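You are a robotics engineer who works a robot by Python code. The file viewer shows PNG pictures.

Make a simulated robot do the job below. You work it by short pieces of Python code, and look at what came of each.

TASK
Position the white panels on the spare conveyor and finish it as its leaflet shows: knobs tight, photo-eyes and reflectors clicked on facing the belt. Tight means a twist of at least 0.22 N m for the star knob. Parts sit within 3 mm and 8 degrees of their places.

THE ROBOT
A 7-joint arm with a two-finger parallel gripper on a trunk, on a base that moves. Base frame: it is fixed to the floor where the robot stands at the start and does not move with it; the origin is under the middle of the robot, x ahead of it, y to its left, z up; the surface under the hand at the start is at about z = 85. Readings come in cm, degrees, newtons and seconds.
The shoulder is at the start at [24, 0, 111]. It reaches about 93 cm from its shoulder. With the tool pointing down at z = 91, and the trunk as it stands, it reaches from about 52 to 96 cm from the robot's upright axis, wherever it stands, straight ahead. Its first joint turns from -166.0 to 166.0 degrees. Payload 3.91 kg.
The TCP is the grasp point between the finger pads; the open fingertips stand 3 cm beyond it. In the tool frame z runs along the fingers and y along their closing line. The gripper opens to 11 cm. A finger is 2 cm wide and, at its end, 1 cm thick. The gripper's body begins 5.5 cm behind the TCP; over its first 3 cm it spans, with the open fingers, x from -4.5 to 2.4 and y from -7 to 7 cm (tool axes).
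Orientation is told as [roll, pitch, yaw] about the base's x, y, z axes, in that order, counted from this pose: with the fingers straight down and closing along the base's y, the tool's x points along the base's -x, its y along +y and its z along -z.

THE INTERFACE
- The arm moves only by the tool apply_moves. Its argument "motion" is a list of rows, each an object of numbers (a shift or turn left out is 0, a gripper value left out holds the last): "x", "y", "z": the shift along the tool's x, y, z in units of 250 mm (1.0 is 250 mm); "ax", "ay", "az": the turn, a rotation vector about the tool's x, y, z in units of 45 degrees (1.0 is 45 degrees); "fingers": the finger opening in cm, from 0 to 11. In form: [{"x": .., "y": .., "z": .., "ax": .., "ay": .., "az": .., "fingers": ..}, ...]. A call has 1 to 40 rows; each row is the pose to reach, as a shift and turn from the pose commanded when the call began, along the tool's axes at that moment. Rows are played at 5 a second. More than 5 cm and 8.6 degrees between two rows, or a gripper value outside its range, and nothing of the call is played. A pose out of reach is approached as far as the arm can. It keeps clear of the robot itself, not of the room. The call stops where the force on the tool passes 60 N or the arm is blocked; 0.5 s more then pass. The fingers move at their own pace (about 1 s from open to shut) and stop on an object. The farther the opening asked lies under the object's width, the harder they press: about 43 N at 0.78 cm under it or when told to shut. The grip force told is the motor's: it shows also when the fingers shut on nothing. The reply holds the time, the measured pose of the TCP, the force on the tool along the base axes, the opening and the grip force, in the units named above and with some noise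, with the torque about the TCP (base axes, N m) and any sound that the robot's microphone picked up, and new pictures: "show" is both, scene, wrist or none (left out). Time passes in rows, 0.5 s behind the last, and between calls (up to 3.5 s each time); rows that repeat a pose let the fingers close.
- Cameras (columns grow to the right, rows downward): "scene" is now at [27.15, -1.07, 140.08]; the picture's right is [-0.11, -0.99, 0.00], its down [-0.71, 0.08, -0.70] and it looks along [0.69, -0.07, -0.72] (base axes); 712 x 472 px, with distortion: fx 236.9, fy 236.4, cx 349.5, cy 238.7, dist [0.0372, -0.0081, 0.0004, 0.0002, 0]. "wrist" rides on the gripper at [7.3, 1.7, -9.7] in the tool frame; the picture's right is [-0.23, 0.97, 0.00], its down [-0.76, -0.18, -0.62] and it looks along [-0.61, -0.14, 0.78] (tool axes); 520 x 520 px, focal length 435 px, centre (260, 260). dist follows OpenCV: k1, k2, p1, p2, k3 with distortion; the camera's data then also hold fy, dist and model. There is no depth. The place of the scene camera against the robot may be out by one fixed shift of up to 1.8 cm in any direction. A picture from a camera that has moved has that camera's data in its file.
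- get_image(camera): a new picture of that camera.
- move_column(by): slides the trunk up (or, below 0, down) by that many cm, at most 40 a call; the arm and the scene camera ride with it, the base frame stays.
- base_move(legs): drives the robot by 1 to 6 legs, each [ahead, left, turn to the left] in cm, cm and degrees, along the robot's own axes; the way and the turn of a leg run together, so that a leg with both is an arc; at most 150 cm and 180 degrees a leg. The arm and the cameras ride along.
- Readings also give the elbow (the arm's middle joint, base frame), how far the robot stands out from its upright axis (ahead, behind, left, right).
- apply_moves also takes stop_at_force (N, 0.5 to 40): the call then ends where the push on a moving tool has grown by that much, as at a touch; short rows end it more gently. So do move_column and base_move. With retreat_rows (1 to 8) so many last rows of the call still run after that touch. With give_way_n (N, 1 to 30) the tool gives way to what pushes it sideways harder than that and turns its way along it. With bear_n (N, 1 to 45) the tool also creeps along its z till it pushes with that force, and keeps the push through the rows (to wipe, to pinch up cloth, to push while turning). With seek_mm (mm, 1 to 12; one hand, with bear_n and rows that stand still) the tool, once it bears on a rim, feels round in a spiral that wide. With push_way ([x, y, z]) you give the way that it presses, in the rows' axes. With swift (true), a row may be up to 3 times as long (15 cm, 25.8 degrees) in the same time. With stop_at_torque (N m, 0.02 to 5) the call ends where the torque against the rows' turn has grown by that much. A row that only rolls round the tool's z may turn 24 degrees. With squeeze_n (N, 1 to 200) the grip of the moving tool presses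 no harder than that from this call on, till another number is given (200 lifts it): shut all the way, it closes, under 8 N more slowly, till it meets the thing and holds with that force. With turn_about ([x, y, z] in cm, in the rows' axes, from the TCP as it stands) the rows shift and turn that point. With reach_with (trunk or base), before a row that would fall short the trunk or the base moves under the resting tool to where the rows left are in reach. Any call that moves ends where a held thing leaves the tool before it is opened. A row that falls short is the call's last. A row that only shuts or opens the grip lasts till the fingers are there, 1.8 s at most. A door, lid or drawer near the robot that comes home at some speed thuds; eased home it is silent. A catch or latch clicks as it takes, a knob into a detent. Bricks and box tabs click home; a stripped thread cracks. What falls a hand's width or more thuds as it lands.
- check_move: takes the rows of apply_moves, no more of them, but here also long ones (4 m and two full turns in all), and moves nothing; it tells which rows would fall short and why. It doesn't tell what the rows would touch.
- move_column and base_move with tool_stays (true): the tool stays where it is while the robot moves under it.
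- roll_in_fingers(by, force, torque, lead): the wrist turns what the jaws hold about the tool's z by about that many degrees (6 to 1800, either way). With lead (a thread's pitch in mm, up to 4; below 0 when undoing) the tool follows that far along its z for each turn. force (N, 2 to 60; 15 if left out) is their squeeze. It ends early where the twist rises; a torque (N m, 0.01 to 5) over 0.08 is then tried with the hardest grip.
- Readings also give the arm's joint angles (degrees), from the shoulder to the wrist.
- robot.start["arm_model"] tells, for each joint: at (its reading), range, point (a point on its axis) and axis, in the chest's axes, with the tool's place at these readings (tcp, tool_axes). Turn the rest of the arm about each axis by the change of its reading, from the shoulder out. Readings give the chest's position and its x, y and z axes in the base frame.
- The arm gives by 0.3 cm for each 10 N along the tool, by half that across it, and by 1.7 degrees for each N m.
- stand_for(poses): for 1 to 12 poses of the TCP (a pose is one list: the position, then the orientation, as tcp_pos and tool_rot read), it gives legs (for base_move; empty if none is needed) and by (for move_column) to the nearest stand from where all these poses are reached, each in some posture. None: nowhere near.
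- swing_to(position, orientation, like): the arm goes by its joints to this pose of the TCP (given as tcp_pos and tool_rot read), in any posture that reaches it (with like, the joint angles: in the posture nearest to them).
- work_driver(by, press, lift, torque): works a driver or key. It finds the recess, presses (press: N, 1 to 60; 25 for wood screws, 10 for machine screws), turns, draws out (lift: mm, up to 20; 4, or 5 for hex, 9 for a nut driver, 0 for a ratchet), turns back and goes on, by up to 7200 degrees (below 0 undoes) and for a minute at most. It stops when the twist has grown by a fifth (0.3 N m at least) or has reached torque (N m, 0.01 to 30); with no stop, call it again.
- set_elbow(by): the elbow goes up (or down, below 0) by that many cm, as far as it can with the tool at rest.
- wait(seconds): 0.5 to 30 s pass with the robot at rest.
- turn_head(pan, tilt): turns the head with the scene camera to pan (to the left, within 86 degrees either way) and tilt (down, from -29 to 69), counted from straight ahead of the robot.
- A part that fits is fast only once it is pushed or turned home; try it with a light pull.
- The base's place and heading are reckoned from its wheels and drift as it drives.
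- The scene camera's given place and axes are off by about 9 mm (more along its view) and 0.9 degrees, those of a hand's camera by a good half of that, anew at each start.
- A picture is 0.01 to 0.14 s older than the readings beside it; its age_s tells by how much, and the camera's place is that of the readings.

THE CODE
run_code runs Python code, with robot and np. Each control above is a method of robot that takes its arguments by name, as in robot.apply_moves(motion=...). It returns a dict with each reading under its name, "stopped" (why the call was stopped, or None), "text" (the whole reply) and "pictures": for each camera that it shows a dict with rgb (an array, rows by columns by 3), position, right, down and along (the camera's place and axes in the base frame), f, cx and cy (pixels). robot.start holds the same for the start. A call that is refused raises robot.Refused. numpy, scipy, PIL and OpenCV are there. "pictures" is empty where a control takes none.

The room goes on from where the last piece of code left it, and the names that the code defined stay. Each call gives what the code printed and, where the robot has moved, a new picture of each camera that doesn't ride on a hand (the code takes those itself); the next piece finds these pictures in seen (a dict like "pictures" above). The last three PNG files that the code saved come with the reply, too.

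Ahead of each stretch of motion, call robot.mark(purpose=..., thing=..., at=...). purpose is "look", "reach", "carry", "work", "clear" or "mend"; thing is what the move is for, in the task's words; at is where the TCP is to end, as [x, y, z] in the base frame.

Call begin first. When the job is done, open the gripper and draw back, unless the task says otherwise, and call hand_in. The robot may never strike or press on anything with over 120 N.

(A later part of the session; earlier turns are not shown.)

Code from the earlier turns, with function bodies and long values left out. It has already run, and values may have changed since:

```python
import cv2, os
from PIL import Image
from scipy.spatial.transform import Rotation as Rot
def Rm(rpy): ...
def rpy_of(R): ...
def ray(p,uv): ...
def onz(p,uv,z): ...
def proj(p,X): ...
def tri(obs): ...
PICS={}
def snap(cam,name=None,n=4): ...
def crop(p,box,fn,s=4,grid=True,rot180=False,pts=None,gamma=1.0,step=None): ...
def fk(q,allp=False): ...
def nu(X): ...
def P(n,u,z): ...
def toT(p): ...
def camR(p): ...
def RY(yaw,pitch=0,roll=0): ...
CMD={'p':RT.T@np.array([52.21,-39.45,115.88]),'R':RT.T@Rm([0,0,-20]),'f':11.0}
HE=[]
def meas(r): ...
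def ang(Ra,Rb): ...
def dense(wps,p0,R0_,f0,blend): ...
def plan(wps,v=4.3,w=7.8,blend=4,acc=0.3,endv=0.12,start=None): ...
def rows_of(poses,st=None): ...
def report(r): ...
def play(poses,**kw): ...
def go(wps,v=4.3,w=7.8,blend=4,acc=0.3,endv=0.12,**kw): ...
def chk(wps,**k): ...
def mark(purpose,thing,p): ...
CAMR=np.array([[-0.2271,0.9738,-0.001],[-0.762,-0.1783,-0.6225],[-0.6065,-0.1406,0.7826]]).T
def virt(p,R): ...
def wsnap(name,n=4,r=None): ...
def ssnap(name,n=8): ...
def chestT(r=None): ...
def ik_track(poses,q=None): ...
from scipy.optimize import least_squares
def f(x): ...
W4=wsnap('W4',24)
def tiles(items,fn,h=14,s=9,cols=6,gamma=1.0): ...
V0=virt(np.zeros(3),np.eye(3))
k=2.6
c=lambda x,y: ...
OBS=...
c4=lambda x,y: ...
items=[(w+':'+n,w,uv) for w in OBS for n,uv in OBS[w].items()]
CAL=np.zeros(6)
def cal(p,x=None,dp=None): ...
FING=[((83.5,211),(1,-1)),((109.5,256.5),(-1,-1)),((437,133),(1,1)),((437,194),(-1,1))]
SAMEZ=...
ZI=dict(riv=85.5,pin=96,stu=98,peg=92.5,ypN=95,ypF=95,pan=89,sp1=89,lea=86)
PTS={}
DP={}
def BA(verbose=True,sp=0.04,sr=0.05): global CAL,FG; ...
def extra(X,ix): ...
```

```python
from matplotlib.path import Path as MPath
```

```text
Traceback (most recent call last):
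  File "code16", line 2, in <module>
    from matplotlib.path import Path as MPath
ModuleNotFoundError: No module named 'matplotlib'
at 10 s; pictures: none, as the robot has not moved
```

```python
MASK=np.ones((520,520),np.uint8)
cv2.fillPoly(MASK,[np.array([[83,211],[109,256],[42,412],[0,418],[0,278],[30,262],[60,215]]),np.array([[437,133],[465,127],[520,170],[520,325],[437,194]]),np.array([[0,418],[520,344],[520,520],[0,520]])],0)
def vis(p,R,names=None):
    V=cal(virt(p,R)); out={}
    for n in (names or PTS):
        if (PTS[n]-V['position'])@V['along']<3: continue
        u,v=proj(V,PTS[n])[0]
        if 4<u<516 and 4<v<516 and MASK[int(v),int(u)]: out[n]=(int(u),int(v))
    return out
for p,y in (((95,28,107),87),((92,30,108),87),((90,30,108),80),((97,27,108),87)):
    print(p,y,vis(np.array(p,float),RY(y)))
chk([(np.array([92,30,108.]),RY(87))])
print(ik_track(plan([(np.array([92,30,108.]),RY(87))])).round(0))
```

```text
(95, 28, 107) 87 {'leafBR': (267, 270), 'pan1Lb': (247, 258), 'pan1Lf': (225, 289), 'pan1Ln': (246, 286), 'pan2Lf': (175, 302), 'pan2Ln': (195, 297), 'pegFL': (429, 327), 'pinFL': (341, 285), 'rivLfr': (329, 361), 'rivPl': (281, 236), 'studFL': (409, 298)}
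(92, 30, 108) 87 {'leafBR': (229, 254), 'pan1Lb': (208, 241), 'pan1Lf': (184, 271), 'pan1Ln': (204, 268), 'pan2Lf': (135, 284), 'pan2Ln': (154, 280), 'pegFL': (385, 309), 'pinFL': (286, 261), 'rivLfr': (298, 347), 'rivPl': (241, 219), 'studFL': (349, 273)}
(90, 30, 108) 80 {'leafBR': (233, 262), 'pan1Lb': (210, 252), 'pan1Lf': (187, 284), 'pan1Ln': (206, 279), 'pan2Lf': (142, 301), 'pan2Ln': (160, 295), 'pegFL': (389, 304), 'pinFL': (276, 268), 'rivLfr': (314, 348), 'rivPl': (238, 227), 'studFL': (336, 274)}
(97, 27, 108) 87 {'leafBR': (291, 266), 'pan1Lb': (272, 255), 'pan1Lf': (253, 285), 'pan1Ln': (273, 281), 'pan2Lf': (203, 297), 'pan2Ln': (222, 293), 'pegFL': (451, 322), 'pinFL': (372, 279), 'rivLfr': (347, 356), 'rivPl': (305, 233), 'studFL': (440, 292)}
14 rows: every row is in reach
[[-107.   85.   69.  126.  104.   70.  142.   31.   63.  109.]
 [-104.   87.   69.  127.  105.   72.  134.   33.   63.  111.]
 [-100.   91.   70.  126.  105.   77.  123.   36.   63.  113.]
 [ -94.   94.   70.  125.  103.   82.  112.   40.   63.  115.]
 [ -88.   96.   70.  123.  101.   86.  102.   43.   63.  116.]
 [ -82.   99.   71.  120.   98.   90.   93.   47.   62.  118.]
 [ -76.  100.   72.  116.   95.   93.   85.   50.   61.  119.]
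 [ -71.  102.   73.  112.   91.   96.   77.   54.   59.  119.]
 [ -65.  102.   74.  107.   88.   98.   70.   57.   58.  120.]
 [ -60.  103.   75.  102.   84.  100.   63.   59.   56.  120.]
 [ -55.  103.   76.   97.   81.  102.   57.   62.   54.  120.]
 [ -52.  103.   77.   93.   79.  102.   53.   63.   53.  120.]
 [ -50.  103.   77.   91.   77.  103.   50.   64.   52.  120.]
 [ -49.  103.   77.   90.   77.  103.   49.   64.   52.  120.]]
at 10 s; pictures: scene
```

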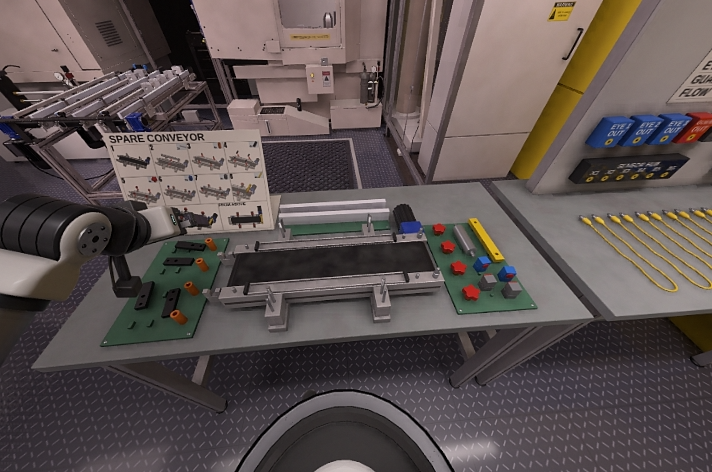

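```python
A1=np.array([94,27.5,107.])
mark('reach','white panel',A1)
r=go([(A1,RY(87.6))])
W5=wsnap('W5',6); 
pp={n:proj(cal('W5'),PTS[n])[0] for n in PTS}
crop(W5,(0,0,520,420),'a.png',s=2.8,pts=[v for v in pp.values() if 0<v[0]<520 and 0<v[1]<420])
```

```text
t 13.3 pos [ 93.91  27.46 106.9 ] rpy [ 0.1  0.  87.7] | cmd [ 94.   27.5 107. ] [ 0.   0.  87.6] | F [ 0.1 -0.3 -0.4] M [-0.02  0.    0.  ] grip 11.02 0.2 | q [-44.7, 105.0, 81.5, 85.8, 75.4, 99.3, 48.9] trunk [-62.5, 5.7] stopped: None
   >> joints allow a turn about the tool's z of: [120.0, -230.0]
at 13 s; pictures: scene, a.png
```

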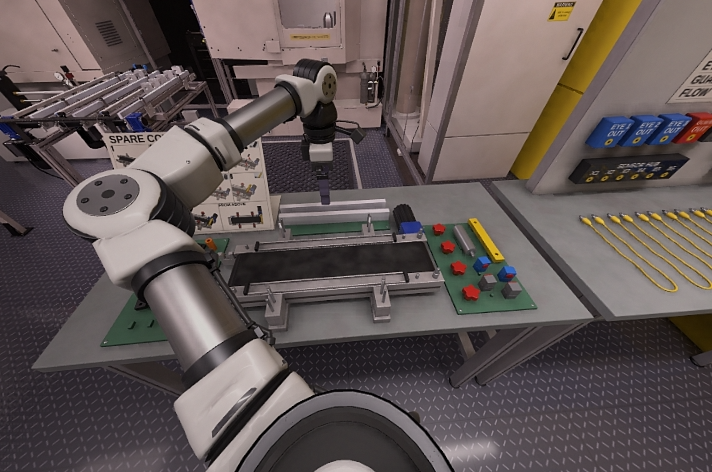

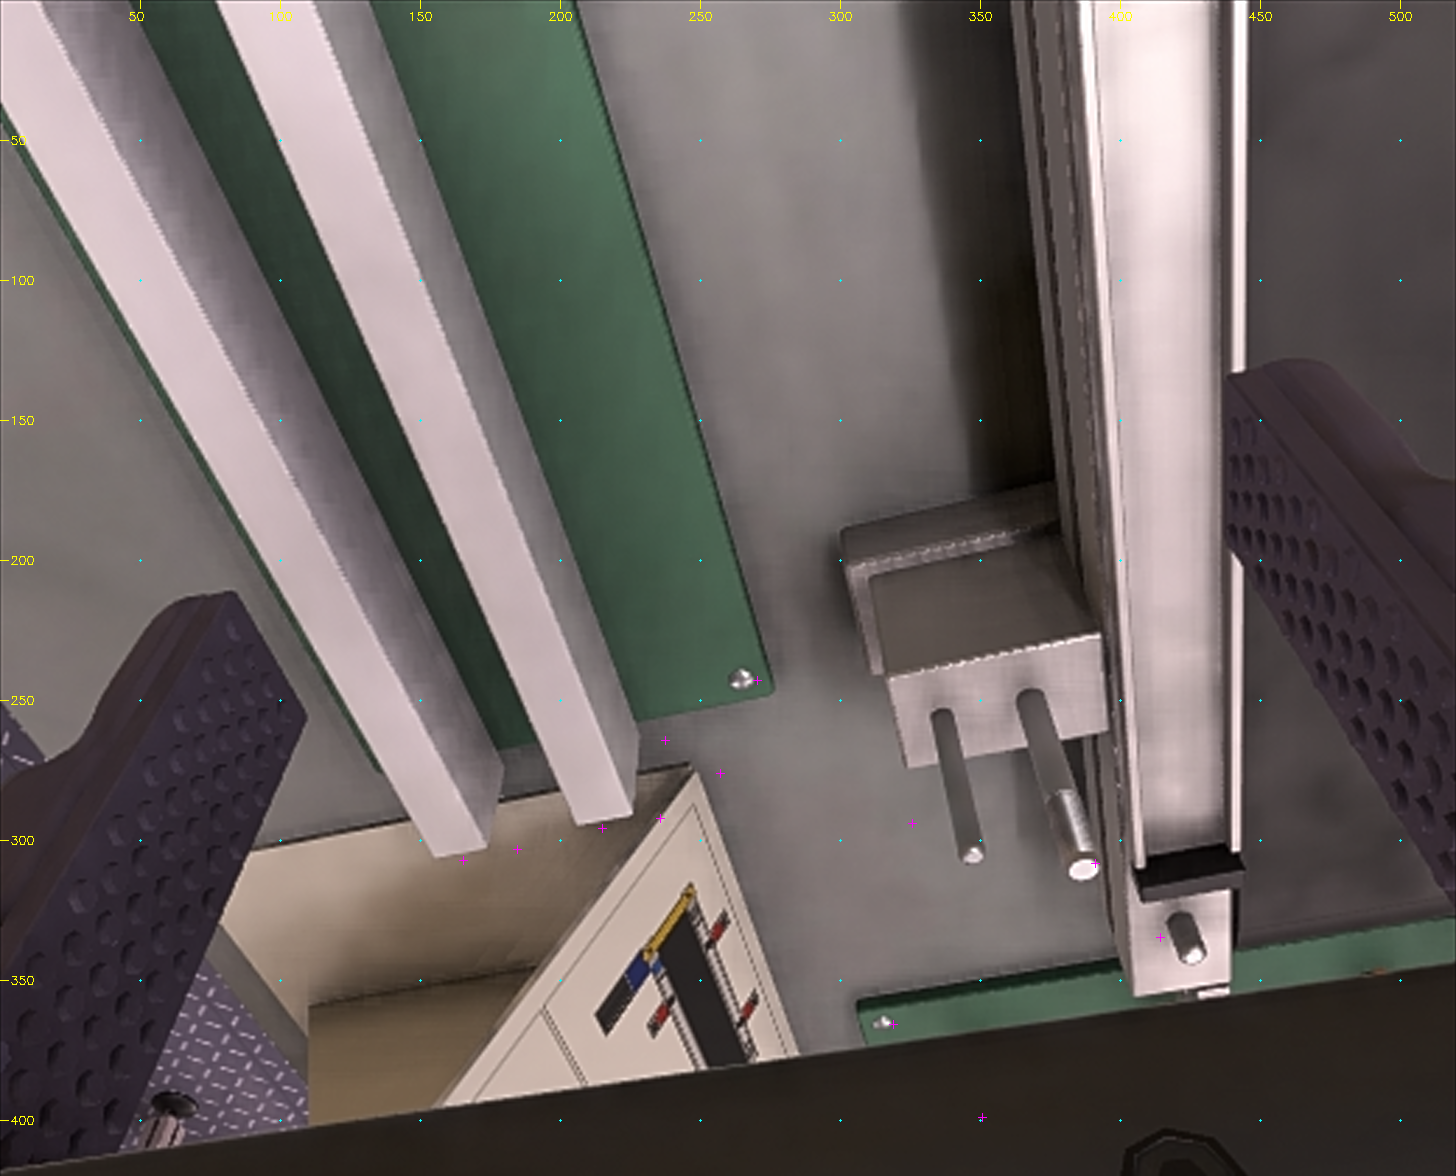

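```python
c5=lambda x,y:((x-0.9)/2.8,(y-0.9)/2.8)
OBS['W5']=dict(rivPl=c5(741,679),rivLfr=c5(882,1023),pinFL=c5(974,857),studFL=c5(1083,869),pegFL=c5(1193,956),pan1Ln=c5(633,816),pan1Lf=c5(577,825),pan2Ln=c5(487,848),pan2Lf=c5(436,857),leafBR=c5(694,770))
tiles([(n,'W5',uv) for n,uv in OBS['W5'].items()],'a.png',cols=5)
tiles([('FL','W5',(425,312)),('FL','W3',(312,280)),('NL','W3',(312,133)),('NR','W2',(245,127)),('FR','W2',(283,275))],'b.png',h=28,s=9,cols=3,gamma=0.6)
```

```text
at 13 s; pictures: a.png, b.png
```

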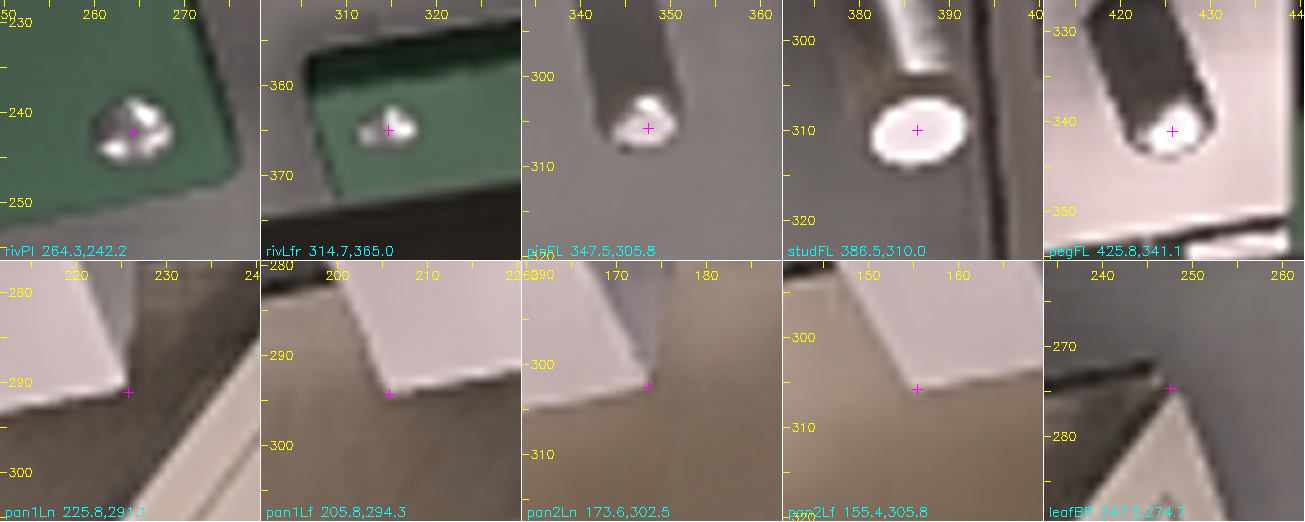

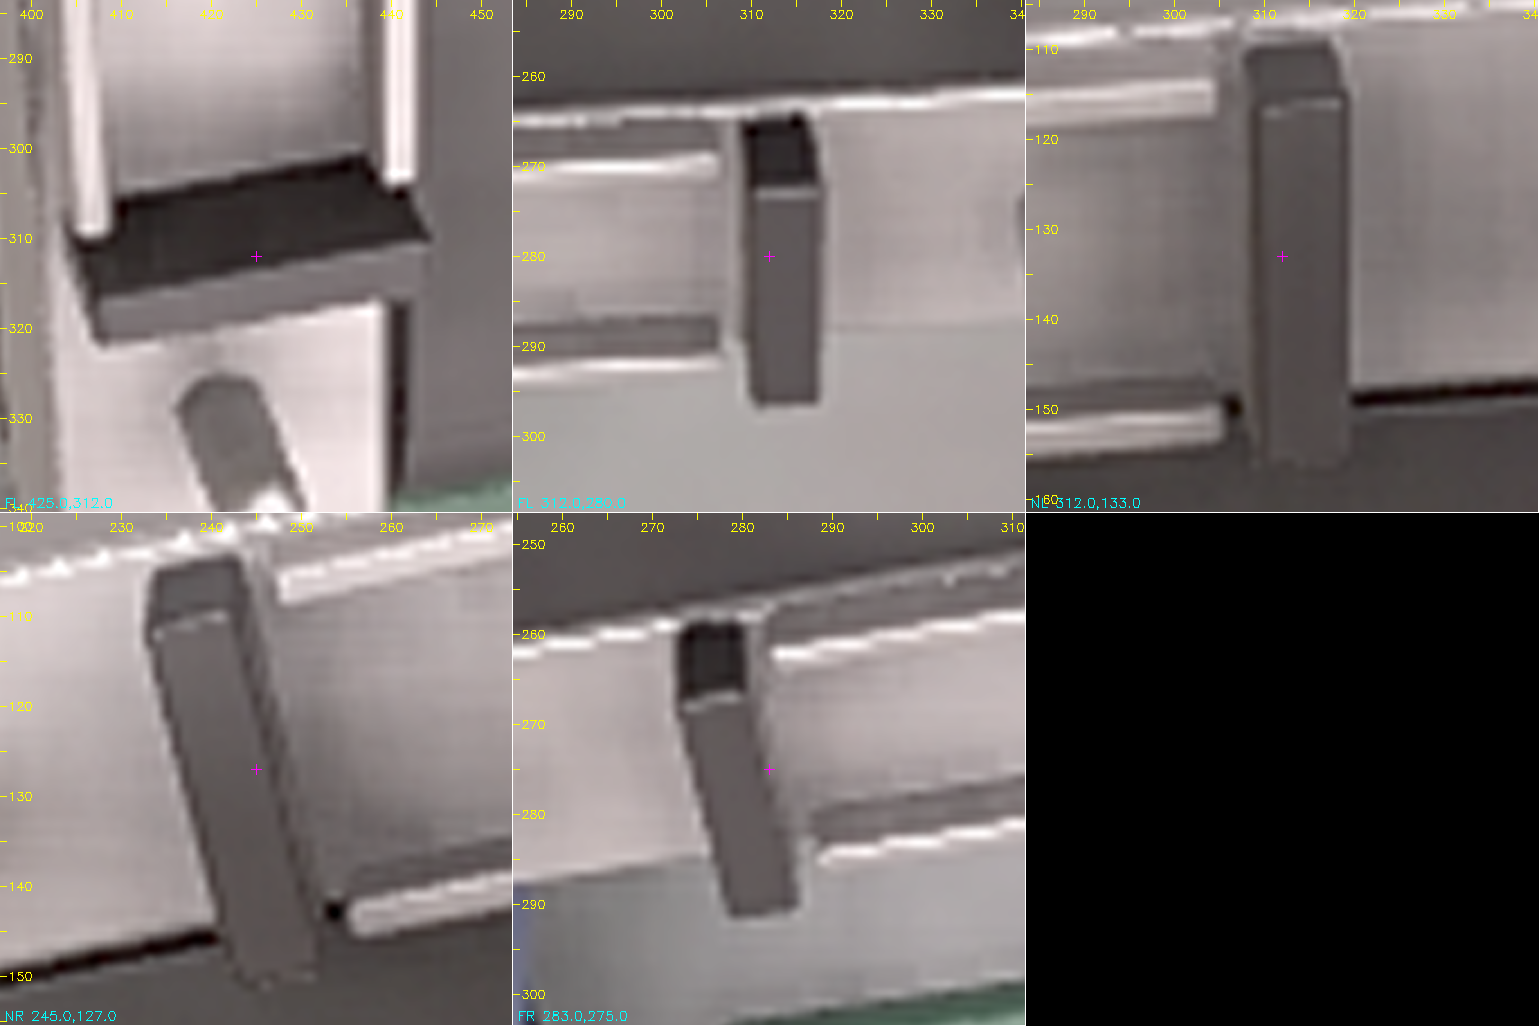

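```python
OBS['W5'].update(rivPl=(264.3,242.3),rivLfr=(314.5,365),pinFL=(347.3,305.9),studFL=(386.6,310.1),pegFL=(426,341.4),pan1Ln=(225.7,290.8),pan1Lf=(205.6,294.4),pan2Ln=(173.7,302.7),pan2Lf=(155.4,305.8),leafBR=(248,274.7),
  esiFL=(444.3,310.2),esoFL=(407.2,317.0),rbiFL=(441,303.7),rboFL=(407,309.6))
OBS['W3'].update(esiFL=(310.2,272.8),esoFL=(310,296.8),esoNL=(309.6,116.6),esiNL=(309.3,156.5),rbiFL=(306,269.7),rboFL=(306.5,291.4),rboNL=(304.5,115.2),rbiNL=(305.3,151.5))
OBS['W2'].update(esoNR=(242,109.5),esiNR=(251.7,149),esiFR=(280.2,266.8),esoFR=(286.2,290.3),rboNR=(247.7,106.8),rbiNR=(255.3,143.7),rbiFR=(283.4,262.7),rboFR=(288.4,284.9))
Q4=['NR','NL','FR','FL']
SAMEZ+= [[a+q for a in('esi','eso') for q in Q4],[a+q for a in('rbi','rbo') for q in Q4]]
ZI.update(esi=93,eso=93,rbi=92.5,rbo=92.5)
SYM=['stud','pin','peg','esi','eso','rbi','rbo']
def convframe(g):
    c=np.mean([g(a+q) for a in SYM for q in Q4],0); d=np.sum([g(a+s+'L')-g(a+s+'R') for a in SYM for s in 'NF'],0); d[2]=0; d/=np.linalg.norm(d)
    return c,np.array([d[1],-d[0],0]),d
def extra(X,ix):
    g=lambda n:X[ix[n]]; o=[]
    o+=list((g('pan1Lb')-g('pan1Ln'))[:2]/0.03)+list((g('pan1Rb')-g('pan1Rn'))[:2]/0.03)
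    c,en,eu=convframe(g); sn=np.array([-1,-1,1,1]); su=np.array([-1,1,-1,1])
    for a in SYM:
        Y=np.array([g(a+q)-c for q in Q4]); A=Y@en*sn; B=Y@eu*su
        o+=list((A-A.mean())/0.03)+list((B-B.mean())/0.03)
    o.append(((g('ypN')+g('ypF'))/2-c)@en/0.03); o.append((g('ypN')-g('ypF'))@eu/0.03)
    return np.array(o)
BA()
def conv():
    global CC,EN,EU,CY
    CC,EN,EU=convframe(lambda n:PTS[n]); CY=np.degrees(np.arctan2(EN[1],EN[0])); CC=CC*[1,1,0]
    print('conv',CC.round(2),'yaw',CY.round(2))
    for a in SYM: print(a,[ (round((PTS[a+q]-CC)@EN,2),round((PTS[a+q]-CC)@EU,2)) for q in Q4],PTS[a+'FL'][2].round(2))
np.set_printoptions(suppress=True,legacy='1.25'); conv()
```

```text
CAL [-0.29  0.11  0.53 -0.36 -0.28  0.22] +- [0.08 0.04 0.11 0.1  0.09 0.06] finger [1.   5.61 2.91] cost 24.9
fing [[-1.1, -0.5], [0.2, 0.9], [-0.1, 0.7], [-1.1, -1.0]]
W1 dp [ 0.   -0.   -0.   -0.01  0.01 -0.03] {}
W2 dp [ 0.05  0.    0.02  0.01 -0.03  0.04] {}
W3 dp [ 0.01  0.02  0.04 -0.   -0.03 -0.05] {}
W4 dp [ 0.01  0.03 -0.01  0.02  0.01  0.03] {}
W5 dp [-0.09 -0.05 -0.04 -0.04  0.01  0.05] {}
esiFL [84.95 46.56 93.3 ] [0.07 0.05 0.13] 2
esiFR [84.06  9.98 93.31] [0.07 0.06 0.13] 1
esiNL [74.71 46.8  93.31] [0.07 0.05 0.13] 1
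esiNR [73.78 10.23 93.31] [0.07 0.06 0.13] 1
esoFL [87.65 46.5  93.31] [0.07 0.05 0.13] 2
esoFR [86.73  9.92 93.31] [0.07 0.07 0.13] 1
esoNL [72.02 46.89 93.31] [0.07 0.05 0.13] 1
esoNR [71.11 10.29 93.31] [0.07 0.06 0.13] 1
leafBR [100.08  45.49  85.67] [0.08 0.06 0.14] 3
pan1Lb [101.28  43.39  86.04] [0.08 0.06 0.14] 2
pan1Lf [103.04  43.3   89.72] [0.08 0.06 0.13] 3
pan1Ln [101.28  43.38  89.71] [0.07 0.06 0.13] 3
pan1Rb [99.76  7.34 86.04] [0.11 0.08 0.14] 1
pan1Rf [101.59   7.21  89.72] [0.12 0.09 0.14] 1
pan1Rn [99.76  7.33 89.72] [0.11 0.08 0.13] 1
pan2Lf [107.65  43.42  89.72] [0.08 0.06 0.13] 2
pan2Ln [105.94  43.42  89.72] [0.08 0.06 0.13] 2
pegFL [86.47 49.49 93.51] [0.07 0.05 0.13] 2
pegFR [85.44  7.02 93.51] [0.07 0.06 0.13] 1
pegNL [73.3  49.81 93.51] [0.07 0.05 0.13] 1
pegNR [72.25  7.34 93.51] [0.07 0.06 0.13] 1
pinFL [91.82 40.19 97.09] [0.07 0.05 0.12] 2
pinFR [91.22 16.02 97.09] [0.07 0.07 0.13] 1
pinNL [67.53 40.78 97.09] [0.08 0.05 0.13] 1
pinNR [66.92 16.64 97.09] [0.07 0.06 0.13] 1
rbiFL [85.03 46.3  92.79] [0.07 0.05 0.13] 2
rbiFR [84.15 10.24 92.79] [0.07 0.06 0.13] 1
rbiNL [74.59 46.57 92.79] [0.07 0.05 0.13] 1
rbiNR [73.7  10.49 92.79] [0.07 0.06 0.13] 1
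rboFL [87.52 46.25 92.79] [0.07 0.05 0.13] 2
rboFR [86.63 10.18 92.79] [0.07 0.07 0.13] 1
rboNL [72.1  46.61 92.79] [0.07 0.05 0.13] 1
rboNR [71.21 10.59 92.79] [0.07 0.06 0.13] 1
rivLfr [96.76 60.   85.91] [0.09 0.08 0.14] 2
rivPl [97.6  42.15 85.9 ] [0.08 0.06 0.14] 2
rivPr [96.78  8.32 85.91] [0.11 0.09 0.14] 1
rivRfl [95.13 -3.38 85.91] [0.1  0.08 0.14] 2
rivRfr [ 94.67 -21.04  85.91] [0.13 0.09 0.14] 1
rivRnl [66.04 -2.7  85.9 ] [0.08 0.06 0.14] 2
rivRnr [ 65.59 -20.35  85.91] [0.09 0.07 0.14] 1
sp1 [93.87 62.69 89.05] [20.06 11.16 19.32] 1
studFL [89.63 40.25 97.97] [0.07 0.05 0.12] 2
studFR [89.02 16.06 97.96] [0.07 0.07 0.12] 1
studNL [69.73 40.72 97.97] [0.07 0.05 0.12] 1
studNR [69.12 16.58 97.97] [0.07 0.06 0.12] 1
ypF [85.32  2.6  95.26] [0.09 0.07 0.14] 1
ypN [72.15  2.91 95.26] [0.08 0.06 0.14] 1
conv [79.37 28.4   0.  ] yaw -1.42
stud [(-9.95, -12.07), (-9.95, 12.07), (9.95, -12.1), (9.96, 12.1)] 97.97
pin [(-12.16, -12.07), (-12.14, 12.07), (12.15, -12.08), (12.16, 12.09)] 97.09
peg [(-6.6, -21.23), (-6.6, 21.24), (6.6, -21.23), (6.57, 21.26)] 93.51
esi [(-5.13, -18.31), (-5.12, 18.28), (5.15, -18.3), (5.13, 18.29)] 93.3
eso [(-7.81, -18.31), (-7.81, 18.3), (7.81, -18.3), (7.83, 18.3)] 93.31
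rbi [(-5.22, -18.05), (-5.23, 18.05), (5.23, -18.04), (5.22, 18.04)] 92.79
rbo [(-7.72, -18.01), (-7.72, 18.02), (7.71, -18.04), (7.7, 18.04)] 92.79
at 13 s; pictures: none, as the robot has not moved
```

```python
from scipy.ndimage import map_coordinates
def edgefit(p,A,B,rng=4,n=40,ch=None,sign=0):
    "subpixel edge points near the image segment A-B"
    g=p['rgb'].astype(float); g=g.mean(2) if ch is None else g@np.array(ch,float)
    A=np.array(A,float);B=np.array(B,float);d=(B-A)/np.linalg.norm(B-A);nn=np.array([-d[1],d[0]]);out=[]
    o=np.arange(-rng,rng+.01,0.1)
    for t in np.linspace(0,1,n):
        c=A+(B-A)*t; pr=np.mean([map_coordinates(g,[(c+d*k)[1]+o*nn[1],(c+d*k)[0]+o*nn[0]],order=3,mode='nearest') for k in(-1,0,1)],0) if False else np.mean([map_coordinates(g,[(c+d*k)[1]+o*nn[1],(c+d*k)[0]+o*nn[0]],order=1,mode='nearest') for k in(-1,0,1)],0)
        gr=np.gradient(np.convolve(np.pad(pr,5,'edge'),np.ones(11)/11,'valid')); gr=np.abs(gr) if sign==0 else gr*sign
        i=gr.argmax(); m=(np.abs(o-o[i])<1.2); w=np.clip(gr[m]-0.4*gr[i],0,None); 
        if w.sum()>0: out.append(c+nn*(o[m]*w).sum()/w.sum())
    return np.array(out)
def cw(w): return cal(w,None,DP.get(w))
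def line_nu(p,pts,z):
    X=np.array([onz(p,q,z) for q in pts]); k=np.polyfit(X[:,1],X[:,0],1); e=X[:,0]-np.polyval(k,X[:,1]); m=np.abs(e)<max(2.5*np.median(np.abs(e)),0.01); k=np.polyfit(X[m,1],X[m,0],1)
    return k,X[:,1].min(),X[:,1].max(),e[m].std()
p5=cw('W5')
for nm,A,B in (('p1n',c5(312,6),c5(630,808)),('p1f',c5(219,6),c5(572,815)),('p2n',c5(40,6),c5(482,840)),('p2f',c5(4,104),c5(380,758))):
    k,a,b,sd=line_nu(p5,edgefit(p5,A,B),89.72); print(nm,'n@25.3',np.polyval(k,25.3).round(2),'n@43.4',np.polyval(k,43.4).round(2),'yaw',(-np.degrees(np.arctan(k[0]))).round(2),round(a,1),round(b,1),round(sd,3))
print('rail top',tri([(cw('W3'),(309,264.8)),(p5,(437.5,300.8))]))
print('post top',tri([(cw('W3'),c(594,868)),(p5,c5(887,677))]),tri([(cw('W3'),c(679,865)),(p5,c5(908,768))]))
for nm,uv in (('sideA',(60,215)),('sideB',(30,262)),('sideC',(0,278)),('sideD',(70,213))):
    o,d=ray(cal(V0),uv); print(nm,(o+d*(1-o[0])/d[0]).round(2))
```

```text
p1n n@25.3 100.54 n@43.4 101.26 yaw -2.3 22.0 43.0 0.005
p1f n@25.3 102.31 n@43.4 103.04 yaw -2.32 21.5 42.9 0.004
p2n n@25.3 105.49 n@43.4 105.92 yaw -1.38 20.6 43.1 0.012
p2f n@25.3 107.25 n@43.4 107.71 yaw -1.44 21.8 39.3 0.003
rail top (array([85.08452904, 46.60153122, 92.1581094 ]), [array([0.3, 0.3]), array([ 0.2, -0.4])])
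Traceback (most recent call last):
  File "code21", line 22, in <module>
    print('post top',tri([(cw('W3'),c(594,868)),(p5,c5(887,677))]),tri([(cw('W3'),c(679,865)),(p5,c5(908,768))]))
                     ~~~^^^^^^^^^^^^^^^^^^^^^^^^^^^^^^^^^^^^^^^^^^
  File "code2", line 27, in tri
    o,d=ray(p,uv);M=np.eye(3)-np.outer(d,d);A+=M;b+=M@o
        ~~~^^^^^^
  File "code2", line 13, in ray
    d=x*np.array(p['right'])+y*np.array(p['down'])+np.array(p['along'])
      ~^~~~~~~~~~~~~~~~~~~~~
ValueError: operands could not be broadcast together with shapes (2,) (3,)
at 13 s; pictures: none, as the robot has not moved
```

```python
c2=lambda x,y:((x-0.8)/2.6,(y-0.8)/2.6)
print('post top',tri([(cw('W3'),c2(594,868)),(p5,c5(887,677))]),tri([(cw('W3'),c2(679,865)),(p5,c5(908,768))]))
for nm,uv in (('sideA',(60,215)),('sideB',(30,262)),('sideC',(0,278)),('sideD',(70,213))):
    o,d=ray(cal(V0),uv); print(nm,(o+d*(1-o[0])/d[0]).round(2))
print(np.mean(HE,0)[:3].round(3),np.std(HE,0)[:3].round(3))
```

```text
post top (array([92.93759902, 38.6136254 , 92.07426163]), [array([0., 0.]), array([ 0. , -0.1])]) (array([93.0155629 , 41.72367537, 92.08109087]), [array([-0.4, -0.4]), array([-0.3,  0.7])])
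sideA [ 1.   -6.43  2.95]
sideB [ 1.   -6.4   0.48]
sideC [ 1.   -7.1  -0.02]
sideD [ 1.   -6.06  2.94]
[ 7.278  1.594 -9.819] [0.076 0.106 0.112]
at 13 s; pictures: none, as the robot has not moved
```

```python
CAMP=np.array([7.32,1.68,-9.72]); U_,_,Vt_=np.linalg.svd(CAMR); CAMR=U_@Vt_; V0=virt(np.zeros(3),np.eye(3))
def toolof(p):
    R=camR(p)@CAMR.T; return p['position']-R@CAMP,R
for w in ('W2','W3','W4','W5'):
    p,R=toolof(PICS[w]); print(w,(p-PICS[w]['cmd'][0]).round(2),np.degrees(Rot.from_matrix(R@PICS[w]['cmd'][1].T).as_rotvec()).round(2),'meas',(PICS[w]['meas'][0]-PICS[w]['cmd'][0]).round(2))
BA(False); conv()
def setf(poses,f,k=0): return [(p,R,(f if i>=k else ff)) for i,(p,R,ff) in enumerate(poses)]
G1=np.mean([PTS['pan1'+a] for a in('Ln','Lf','Rn','Rf')],0); print(G1); G1[2]+=0.6
RG1=RY(87.68)
mark('reach','white panel',G1)
r=play(setf(plan([(G1+[0,0,6],RG1),(G1,RG1)],v=3.2,blend=3.5),3.8))
W6=wsnap('W6'); crop(W6,(0,0,520,420),'a.png',s=2.4)
p,R=toolof(W6); print(p.round(2),rpy_of(R).round(2))
```

```text
W2 [-0.03 -0.1  -0.06] [-0.22  0.03 -0.13] meas [-0.01 -0.06 -0.04]
W3 [-0.17 -0.06 -0.11] [ 0.14 -0.11 -0.17] meas [-0.14 -0.09 -0.07]
W4 [-0.08  0.07  0.14] [ 0.14 -0.06 -0.19] meas [-0.05  0.26 -0.11]
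W5 [-0.02 -0.05  0.03] [ 0.05 -0.06  0.03] meas [-0.09 -0.04 -0.1 ]
CAL [-0.25  0.13  0.56 -0.37 -0.29  0.22] +- [0.08 0.04 0.11 0.1  0.09 0.06] finger [1.   5.59 2.85] cost 23.7
fing [[-1.1, -0.5], [0.3, 0.9], [-0.1, 0.7], [-1.0, -1.0]]
W1 dp [-0.   -0.01 -0.01 -0.01  0.01 -0.03] {}
W2 dp [ 0.05  0.01  0.02  0.01 -0.03  0.04] {}
W3 dp [ 0.01  0.01  0.04 -0.01 -0.03 -0.05] {}
W4 dp [ 0.01  0.03 -0.01  0.02  0.01  0.03] {}
W5 dp [-0.08 -0.04 -0.04 -0.03  0.01  0.05] {}
conv [79.35 28.42  0.  ] yaw -1.42
stud [(-9.96, -12.06), (-9.96, 12.06), (9.96, -12.09), (9.97, 12.09)] 97.93
pin [(-12.17, -12.06), (-12.15, 12.07), (12.16, -12.07), (12.17, 12.08)] 97.05
peg [(-6.6, -21.23), (-6.6, 21.24), (6.61, -21.23), (6.58, 21.25)] 93.47
esi [(-5.14, -18.3), (-5.12, 18.27), (5.15, -18.3), (5.13, 18.29)] 93.26
eso [(-7.82, -18.31), (-7.82, 18.29), (7.82, -18.29), (7.83, 18.29)] 93.27
rbi [(-5.23, -18.05), (-5.24, 18.04), (5.23, -18.04), (5.22, 18.03)] 92.75
rbo [(-7.72, -18.0), (-7.72, 18.02), (7.72, -18.04), (7.71, 18.03)] 92.75
[101.41669502  25.31822335  89.66922407]
t 15.5 pos [101.32  25.37  90.31] rpy [ 0.2  0.1 87.7] | cmd [101.42  25.32  90.27] [ 0.   0.  87.7] | F [0.1 0.1 0.4] M [-0.01 -0.01  0.02] grip 3.76 0.0 | q [-33.7, 92.3, 93.6, 71.3, 86.5, 87.4, 54.8] trunk [-62.5, 5.7] stopped: None
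   >> joints allow a turn about the tool's z of: [110.0, -230.0]
[101.44  25.29  90.37] [ 0.01  0.04 87.65]
at 16 s; pictures: scene, a.png
```

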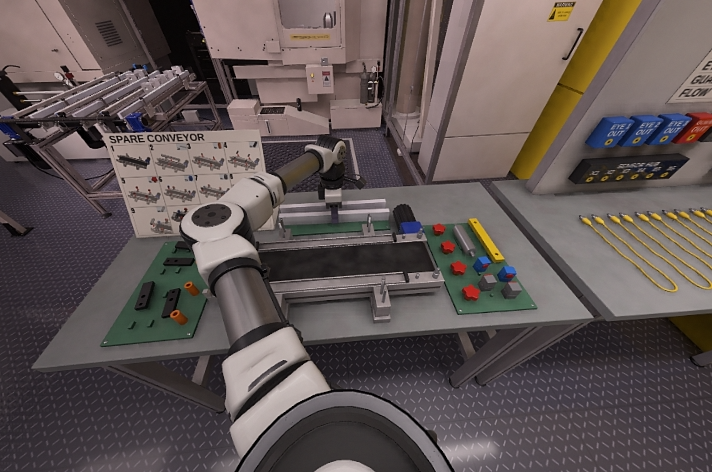

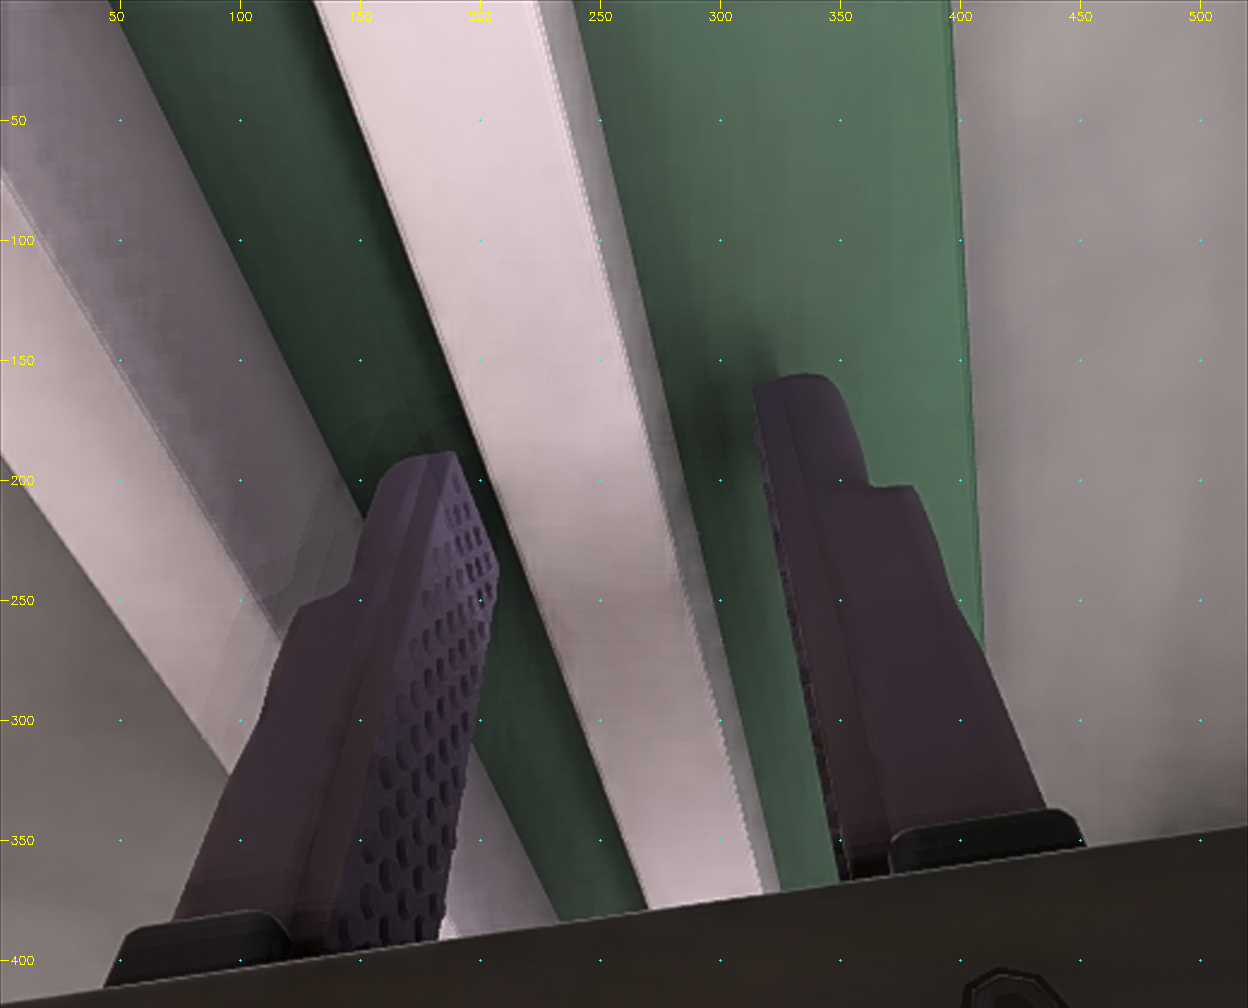

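```python
def cs(x,y,s=2.4): return ((x-(s-1)/2)/s,(y-(s-1)/2)/s)
p6=cal('W6')
for nm,A,B in (('n',cs(541,8),cs(758,880)),('f',cs(317,8),cs(643,895))):
    kk,a,b,sd=line_nu(p6,edgefit(p6,A,B),89.67); print(nm,np.polyval(kk,25.3).round(2),(-np.degrees(np.arctan(kk[0]))).round(2),round(a,1),round(b,1),round(sd,3))
print(proj(cal(V0),np.array([[1,-1.96,2.85],[-1,-1.96,2.85],[1,1.96,2.85]])).round(1),cs(455,451),cs(499,566),cs(753,385))
def hold(n=1,f=None,**kw): return play([(CMD['p'].copy(),CMD['R'],CMD['f'] if f is None else f)]*n,**kw)
r=hold(1,0.0)
W7=wsnap('W7'); crop(W7,(0,0,520,420),'a.png',s=2.4); p7=cal('W7')
for nm,A,B in (('n',cs(541,8),cs(620,330)),('f',cs(317,8),cs(440,345))):
    kk,a,b,sd=line_nu(p7,edgefit(p7,A,B,rng=7),89.67); print(nm,np.polyval(kk,25.3).round(2),(-np.degrees(np.arctan(kk[0]))).round(2),round(a,1),round(b,1),round(sd,3))
p,R=toolof(W7); print(p.round(2),rpy_of(R).round(2))
```

```text
n 100.66 -2.45 19.5 31.3 0.008
f 102.44 -2.38 19.0 31.1 0.001
[[188.1 187.7]
 [207.7 238. ]
 [312.1 160.8]] (189.29166666666669, 187.625) (207.625, 235.54166666666666) (313.4583333333333, 160.125)
t 16.5 pos [101.4   25.45  90.49] rpy [ 0.2  0.1 87.7] | cmd [101.42  25.32  90.27] [ 0.   0.  87.7] | F [ 0.3  0.3 -0.6] M [-0.01  0.01  0.  ] grip 1.73 43.0 | q [-33.7, 92.4, 93.6, 71.3, 86.5, 87.4, 54.8] trunk [-62.5, 5.7] stopped: None
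   >> mean force: [-0.12, -0.26, -0.05]
   >> joints allow a turn about the tool's z of: [110.0, -230.0]
n 100.41 -2.27 19.5 22.3 0.002
f 102.17 -2.09 19.0 22.0 0.001
[101.32  25.26  90.4 ] [ 0.08  0.01 87.79]
at 17 s; pictures: scene, a.png
```

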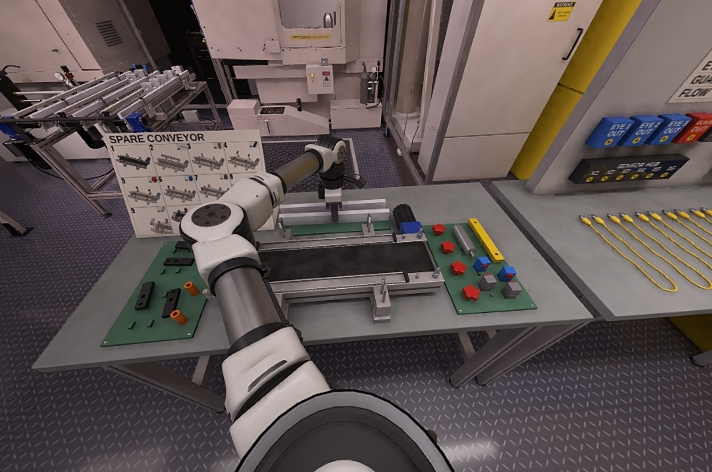

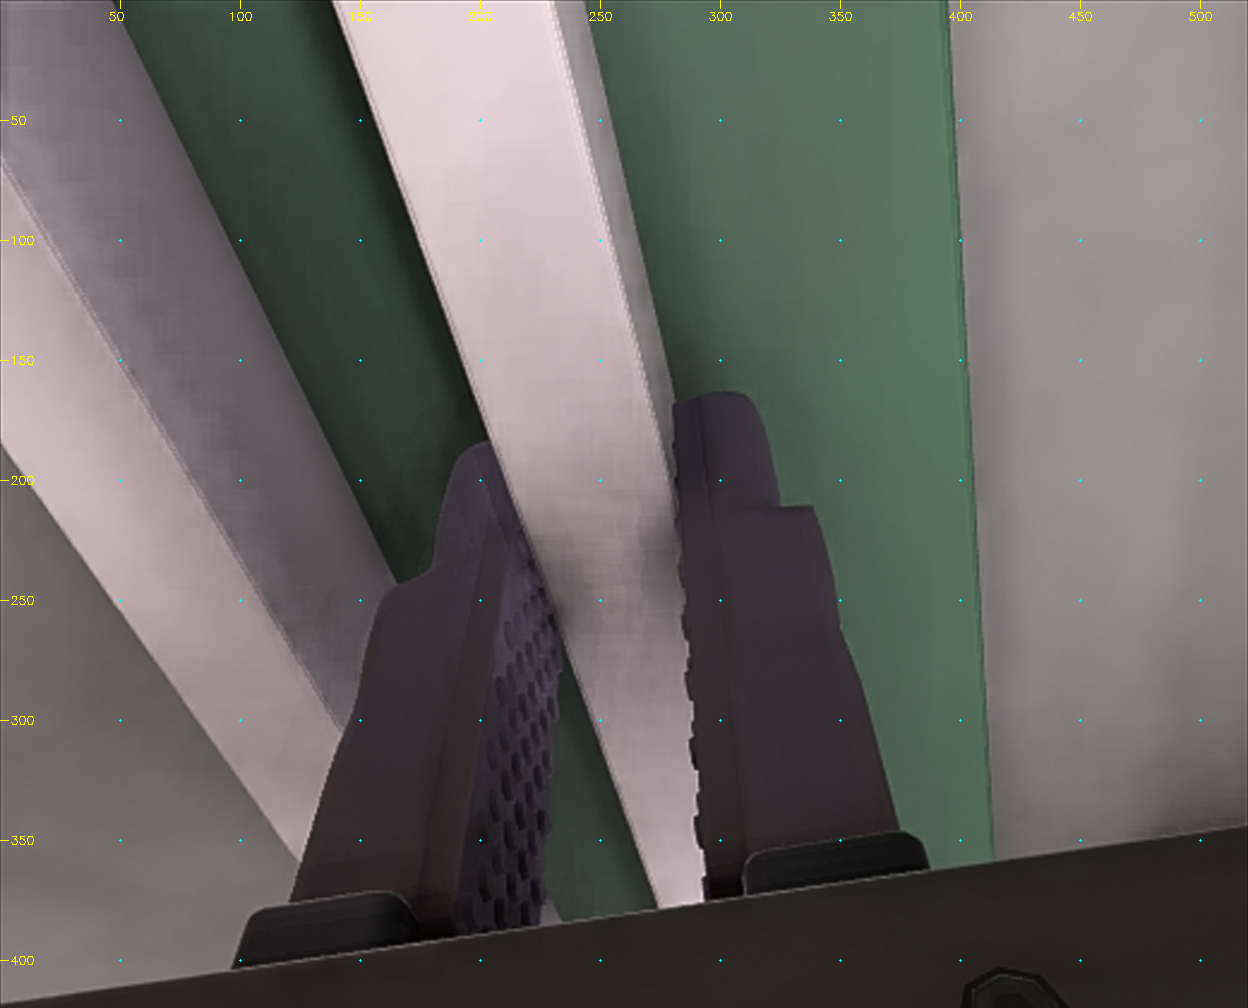

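```python
def CP(a,b,z): return CC+a*EN+b*EU+np.array([0,0,z])
def blendpose(w,k=0.5):
    "mix the reported camera pose with the commanded one (both carry noise)"
    p=PICS[w]
    if p.get('mixed') or 'cmd' not in p: return
    p['raw']={a:p[a].copy() for a in('position','right','down','along')}
    tp,tR=toolof(p); cp,cR=p['cmd']
    if np.linalg.norm(tp-cp)<0.3:
        tp=tp+(cp-tp)*k
    if ang(tR,cR)<0.15: tR=Rot.from_rotvec(Rot.from_matrix(cR@tR.T).as_rotvec()*k).as_matrix()@tR
    v=virt(tp,tR); p.update({a:v[a] for a in('position','right','down','along')}); p['mixed']=True
T1=CP(6.47,0,96.45); RP=RY(90+CY)
mark('carry','white panel',T1)
r=go([(G1+[0,0,14.2],RG1),(T1+[0,0,8],RP),(T1+[0,0,2.0],RP)],v=3.5,blend=[3.5,2.0])
W8=wsnap('W8'); crop(W8,(0,0,520,420),'a.png',s=2.4)
p,R=toolof(W8); print(p.round(2),rpy_of(R).round(2))
crop(ssnap('S8'),(220,180,460,300),'b.png',s=6)
```

```text
t 19.5 pos [85.7  28.32 98.56] rpy [ 0.  -0.1 88.7] | cmd [85.82 28.26 98.45] [ 0.   0.  88.6] | F [-0.  -0.9 -3. ] M [-0.02  0.02  0.01] grip 1.73 43.3 | q [-56.4, 99.3, 84.7, 109.0, 79.6, 91.9, 38.0] trunk [-62.5, 5.7] stopped: None
   >> joints allow a turn about the tool's z of: [130.0, -220.0]
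[85.69 28.36 98.36] [-0.2  -0.18 88.81]
at 20 s; pictures: scene, a.png, b.png
```

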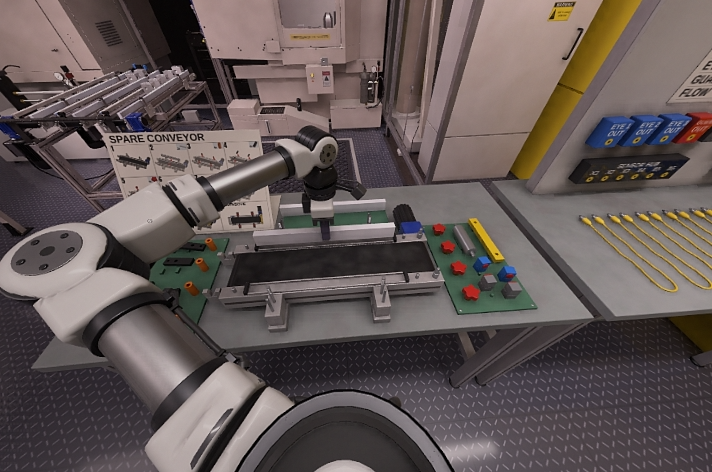

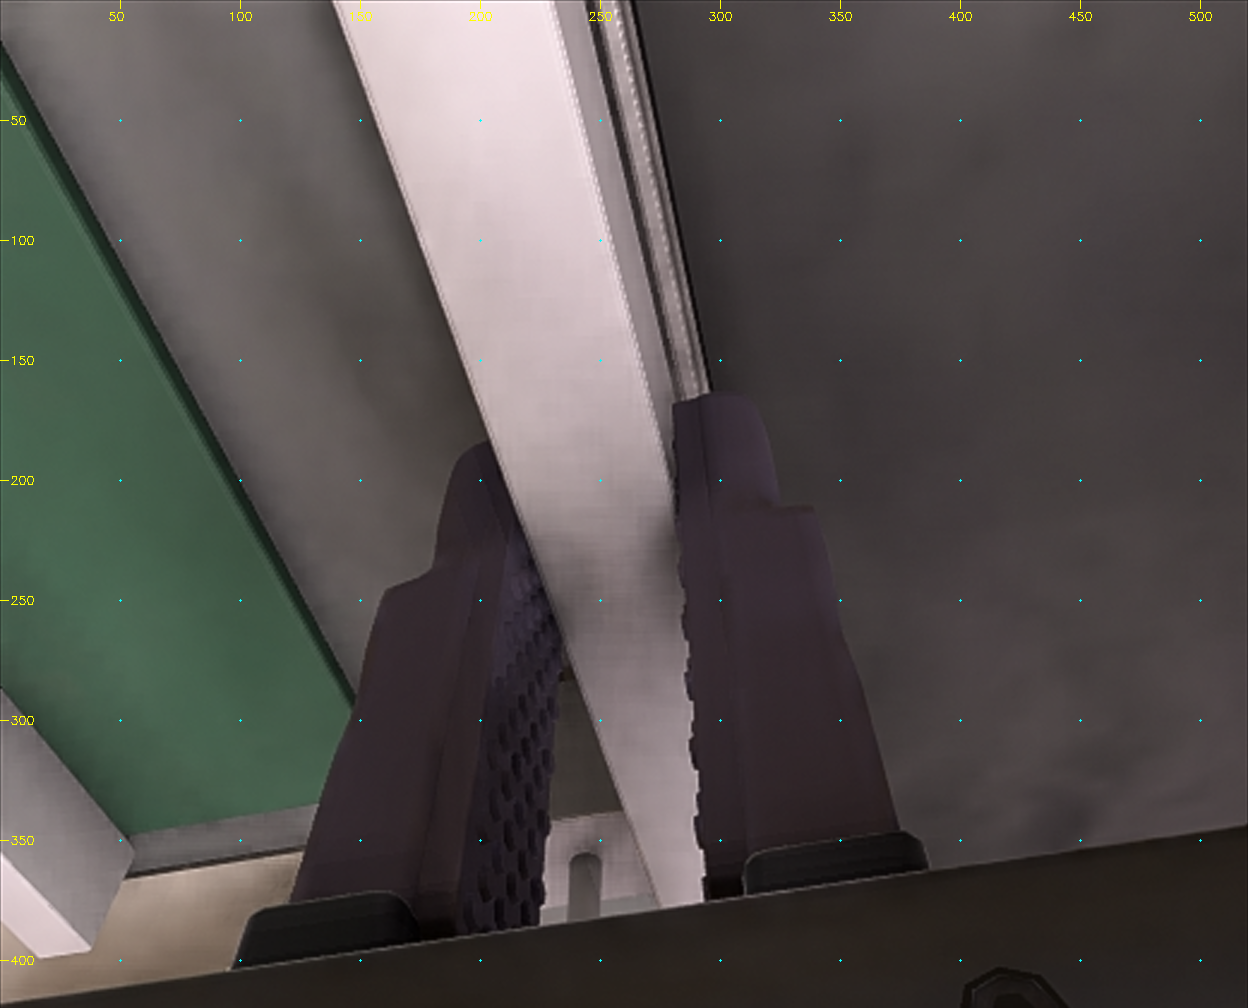

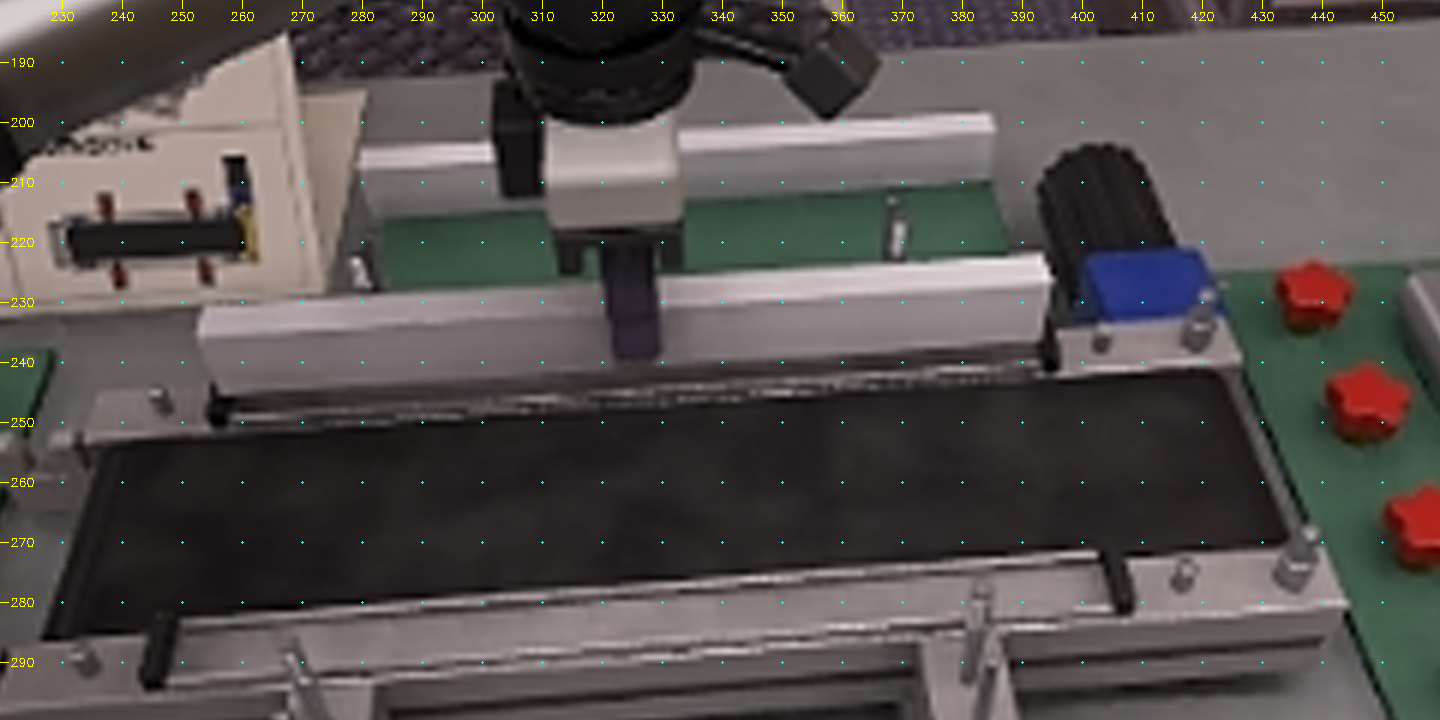

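```python
p8=cal('W8')
pts=np.vstack([proj(p8,np.array([CP(a,b,z) for b in np.arange(-6,3,1.)])) for a,z in ((5.35,92.75),(5.10,92.75),(5.35,92.15))])
crop(W8,(215,0,315,175),'a.png',s=7,pts=pts)
def line_c(p,pts,z):
    X=np.array([onz(p,q,z) for q in pts])-CC; A=X@EN;B=X@EU; kk=np.polyfit(B,A,1); e=A-np.polyval(kk,B); m=np.abs(e)<max(2.5*np.median(np.abs(e)),0.005); kk=np.polyfit(B[m],A[m],1)
    return dict(a0=round(kk[1],2),amid=round(np.polyval(kk,B.mean()),2),yaw=round(-np.degrees(np.arctan(kk[0])),2),b=(round(B.min(),1),round(B.max(),1)),sd=round(e[m].std(),3))
zt=toolof(W8)[0][2]-0.68
print('panel near',line_c(p8,edgefit(p8,cs(553,4),cs(640,350),rng=3),zt))
print('panel far',line_c(p8,edgefit(p8,cs(334,4),cs(480,410),rng=3),zt))
print('panel far2',line_c(p8,np.vstack([edgefit(p8,cs(334,4),cs(480,410),rng=3),edgefit(p8,cs(575,670),cs(620,795),rng=3)]),zt))
```

```text
panel near {'a0': 5.43, 'amid': 5.44, 'yaw': 0.2, 'b': (-5.7, -2.7), 'sd': 0.002}
panel far {'a0': 7.19, 'amid': 7.2, 'yaw': 0.15, 'b': (-6.1, -2.4), 'sd': 0.001}
panel far2 {'a0': 7.19, 'amid': 7.19, 'yaw': 0.18, 'b': (-6.1, 3.7), 'sd': 0.002}
at 20 s; pictures: a.png
```

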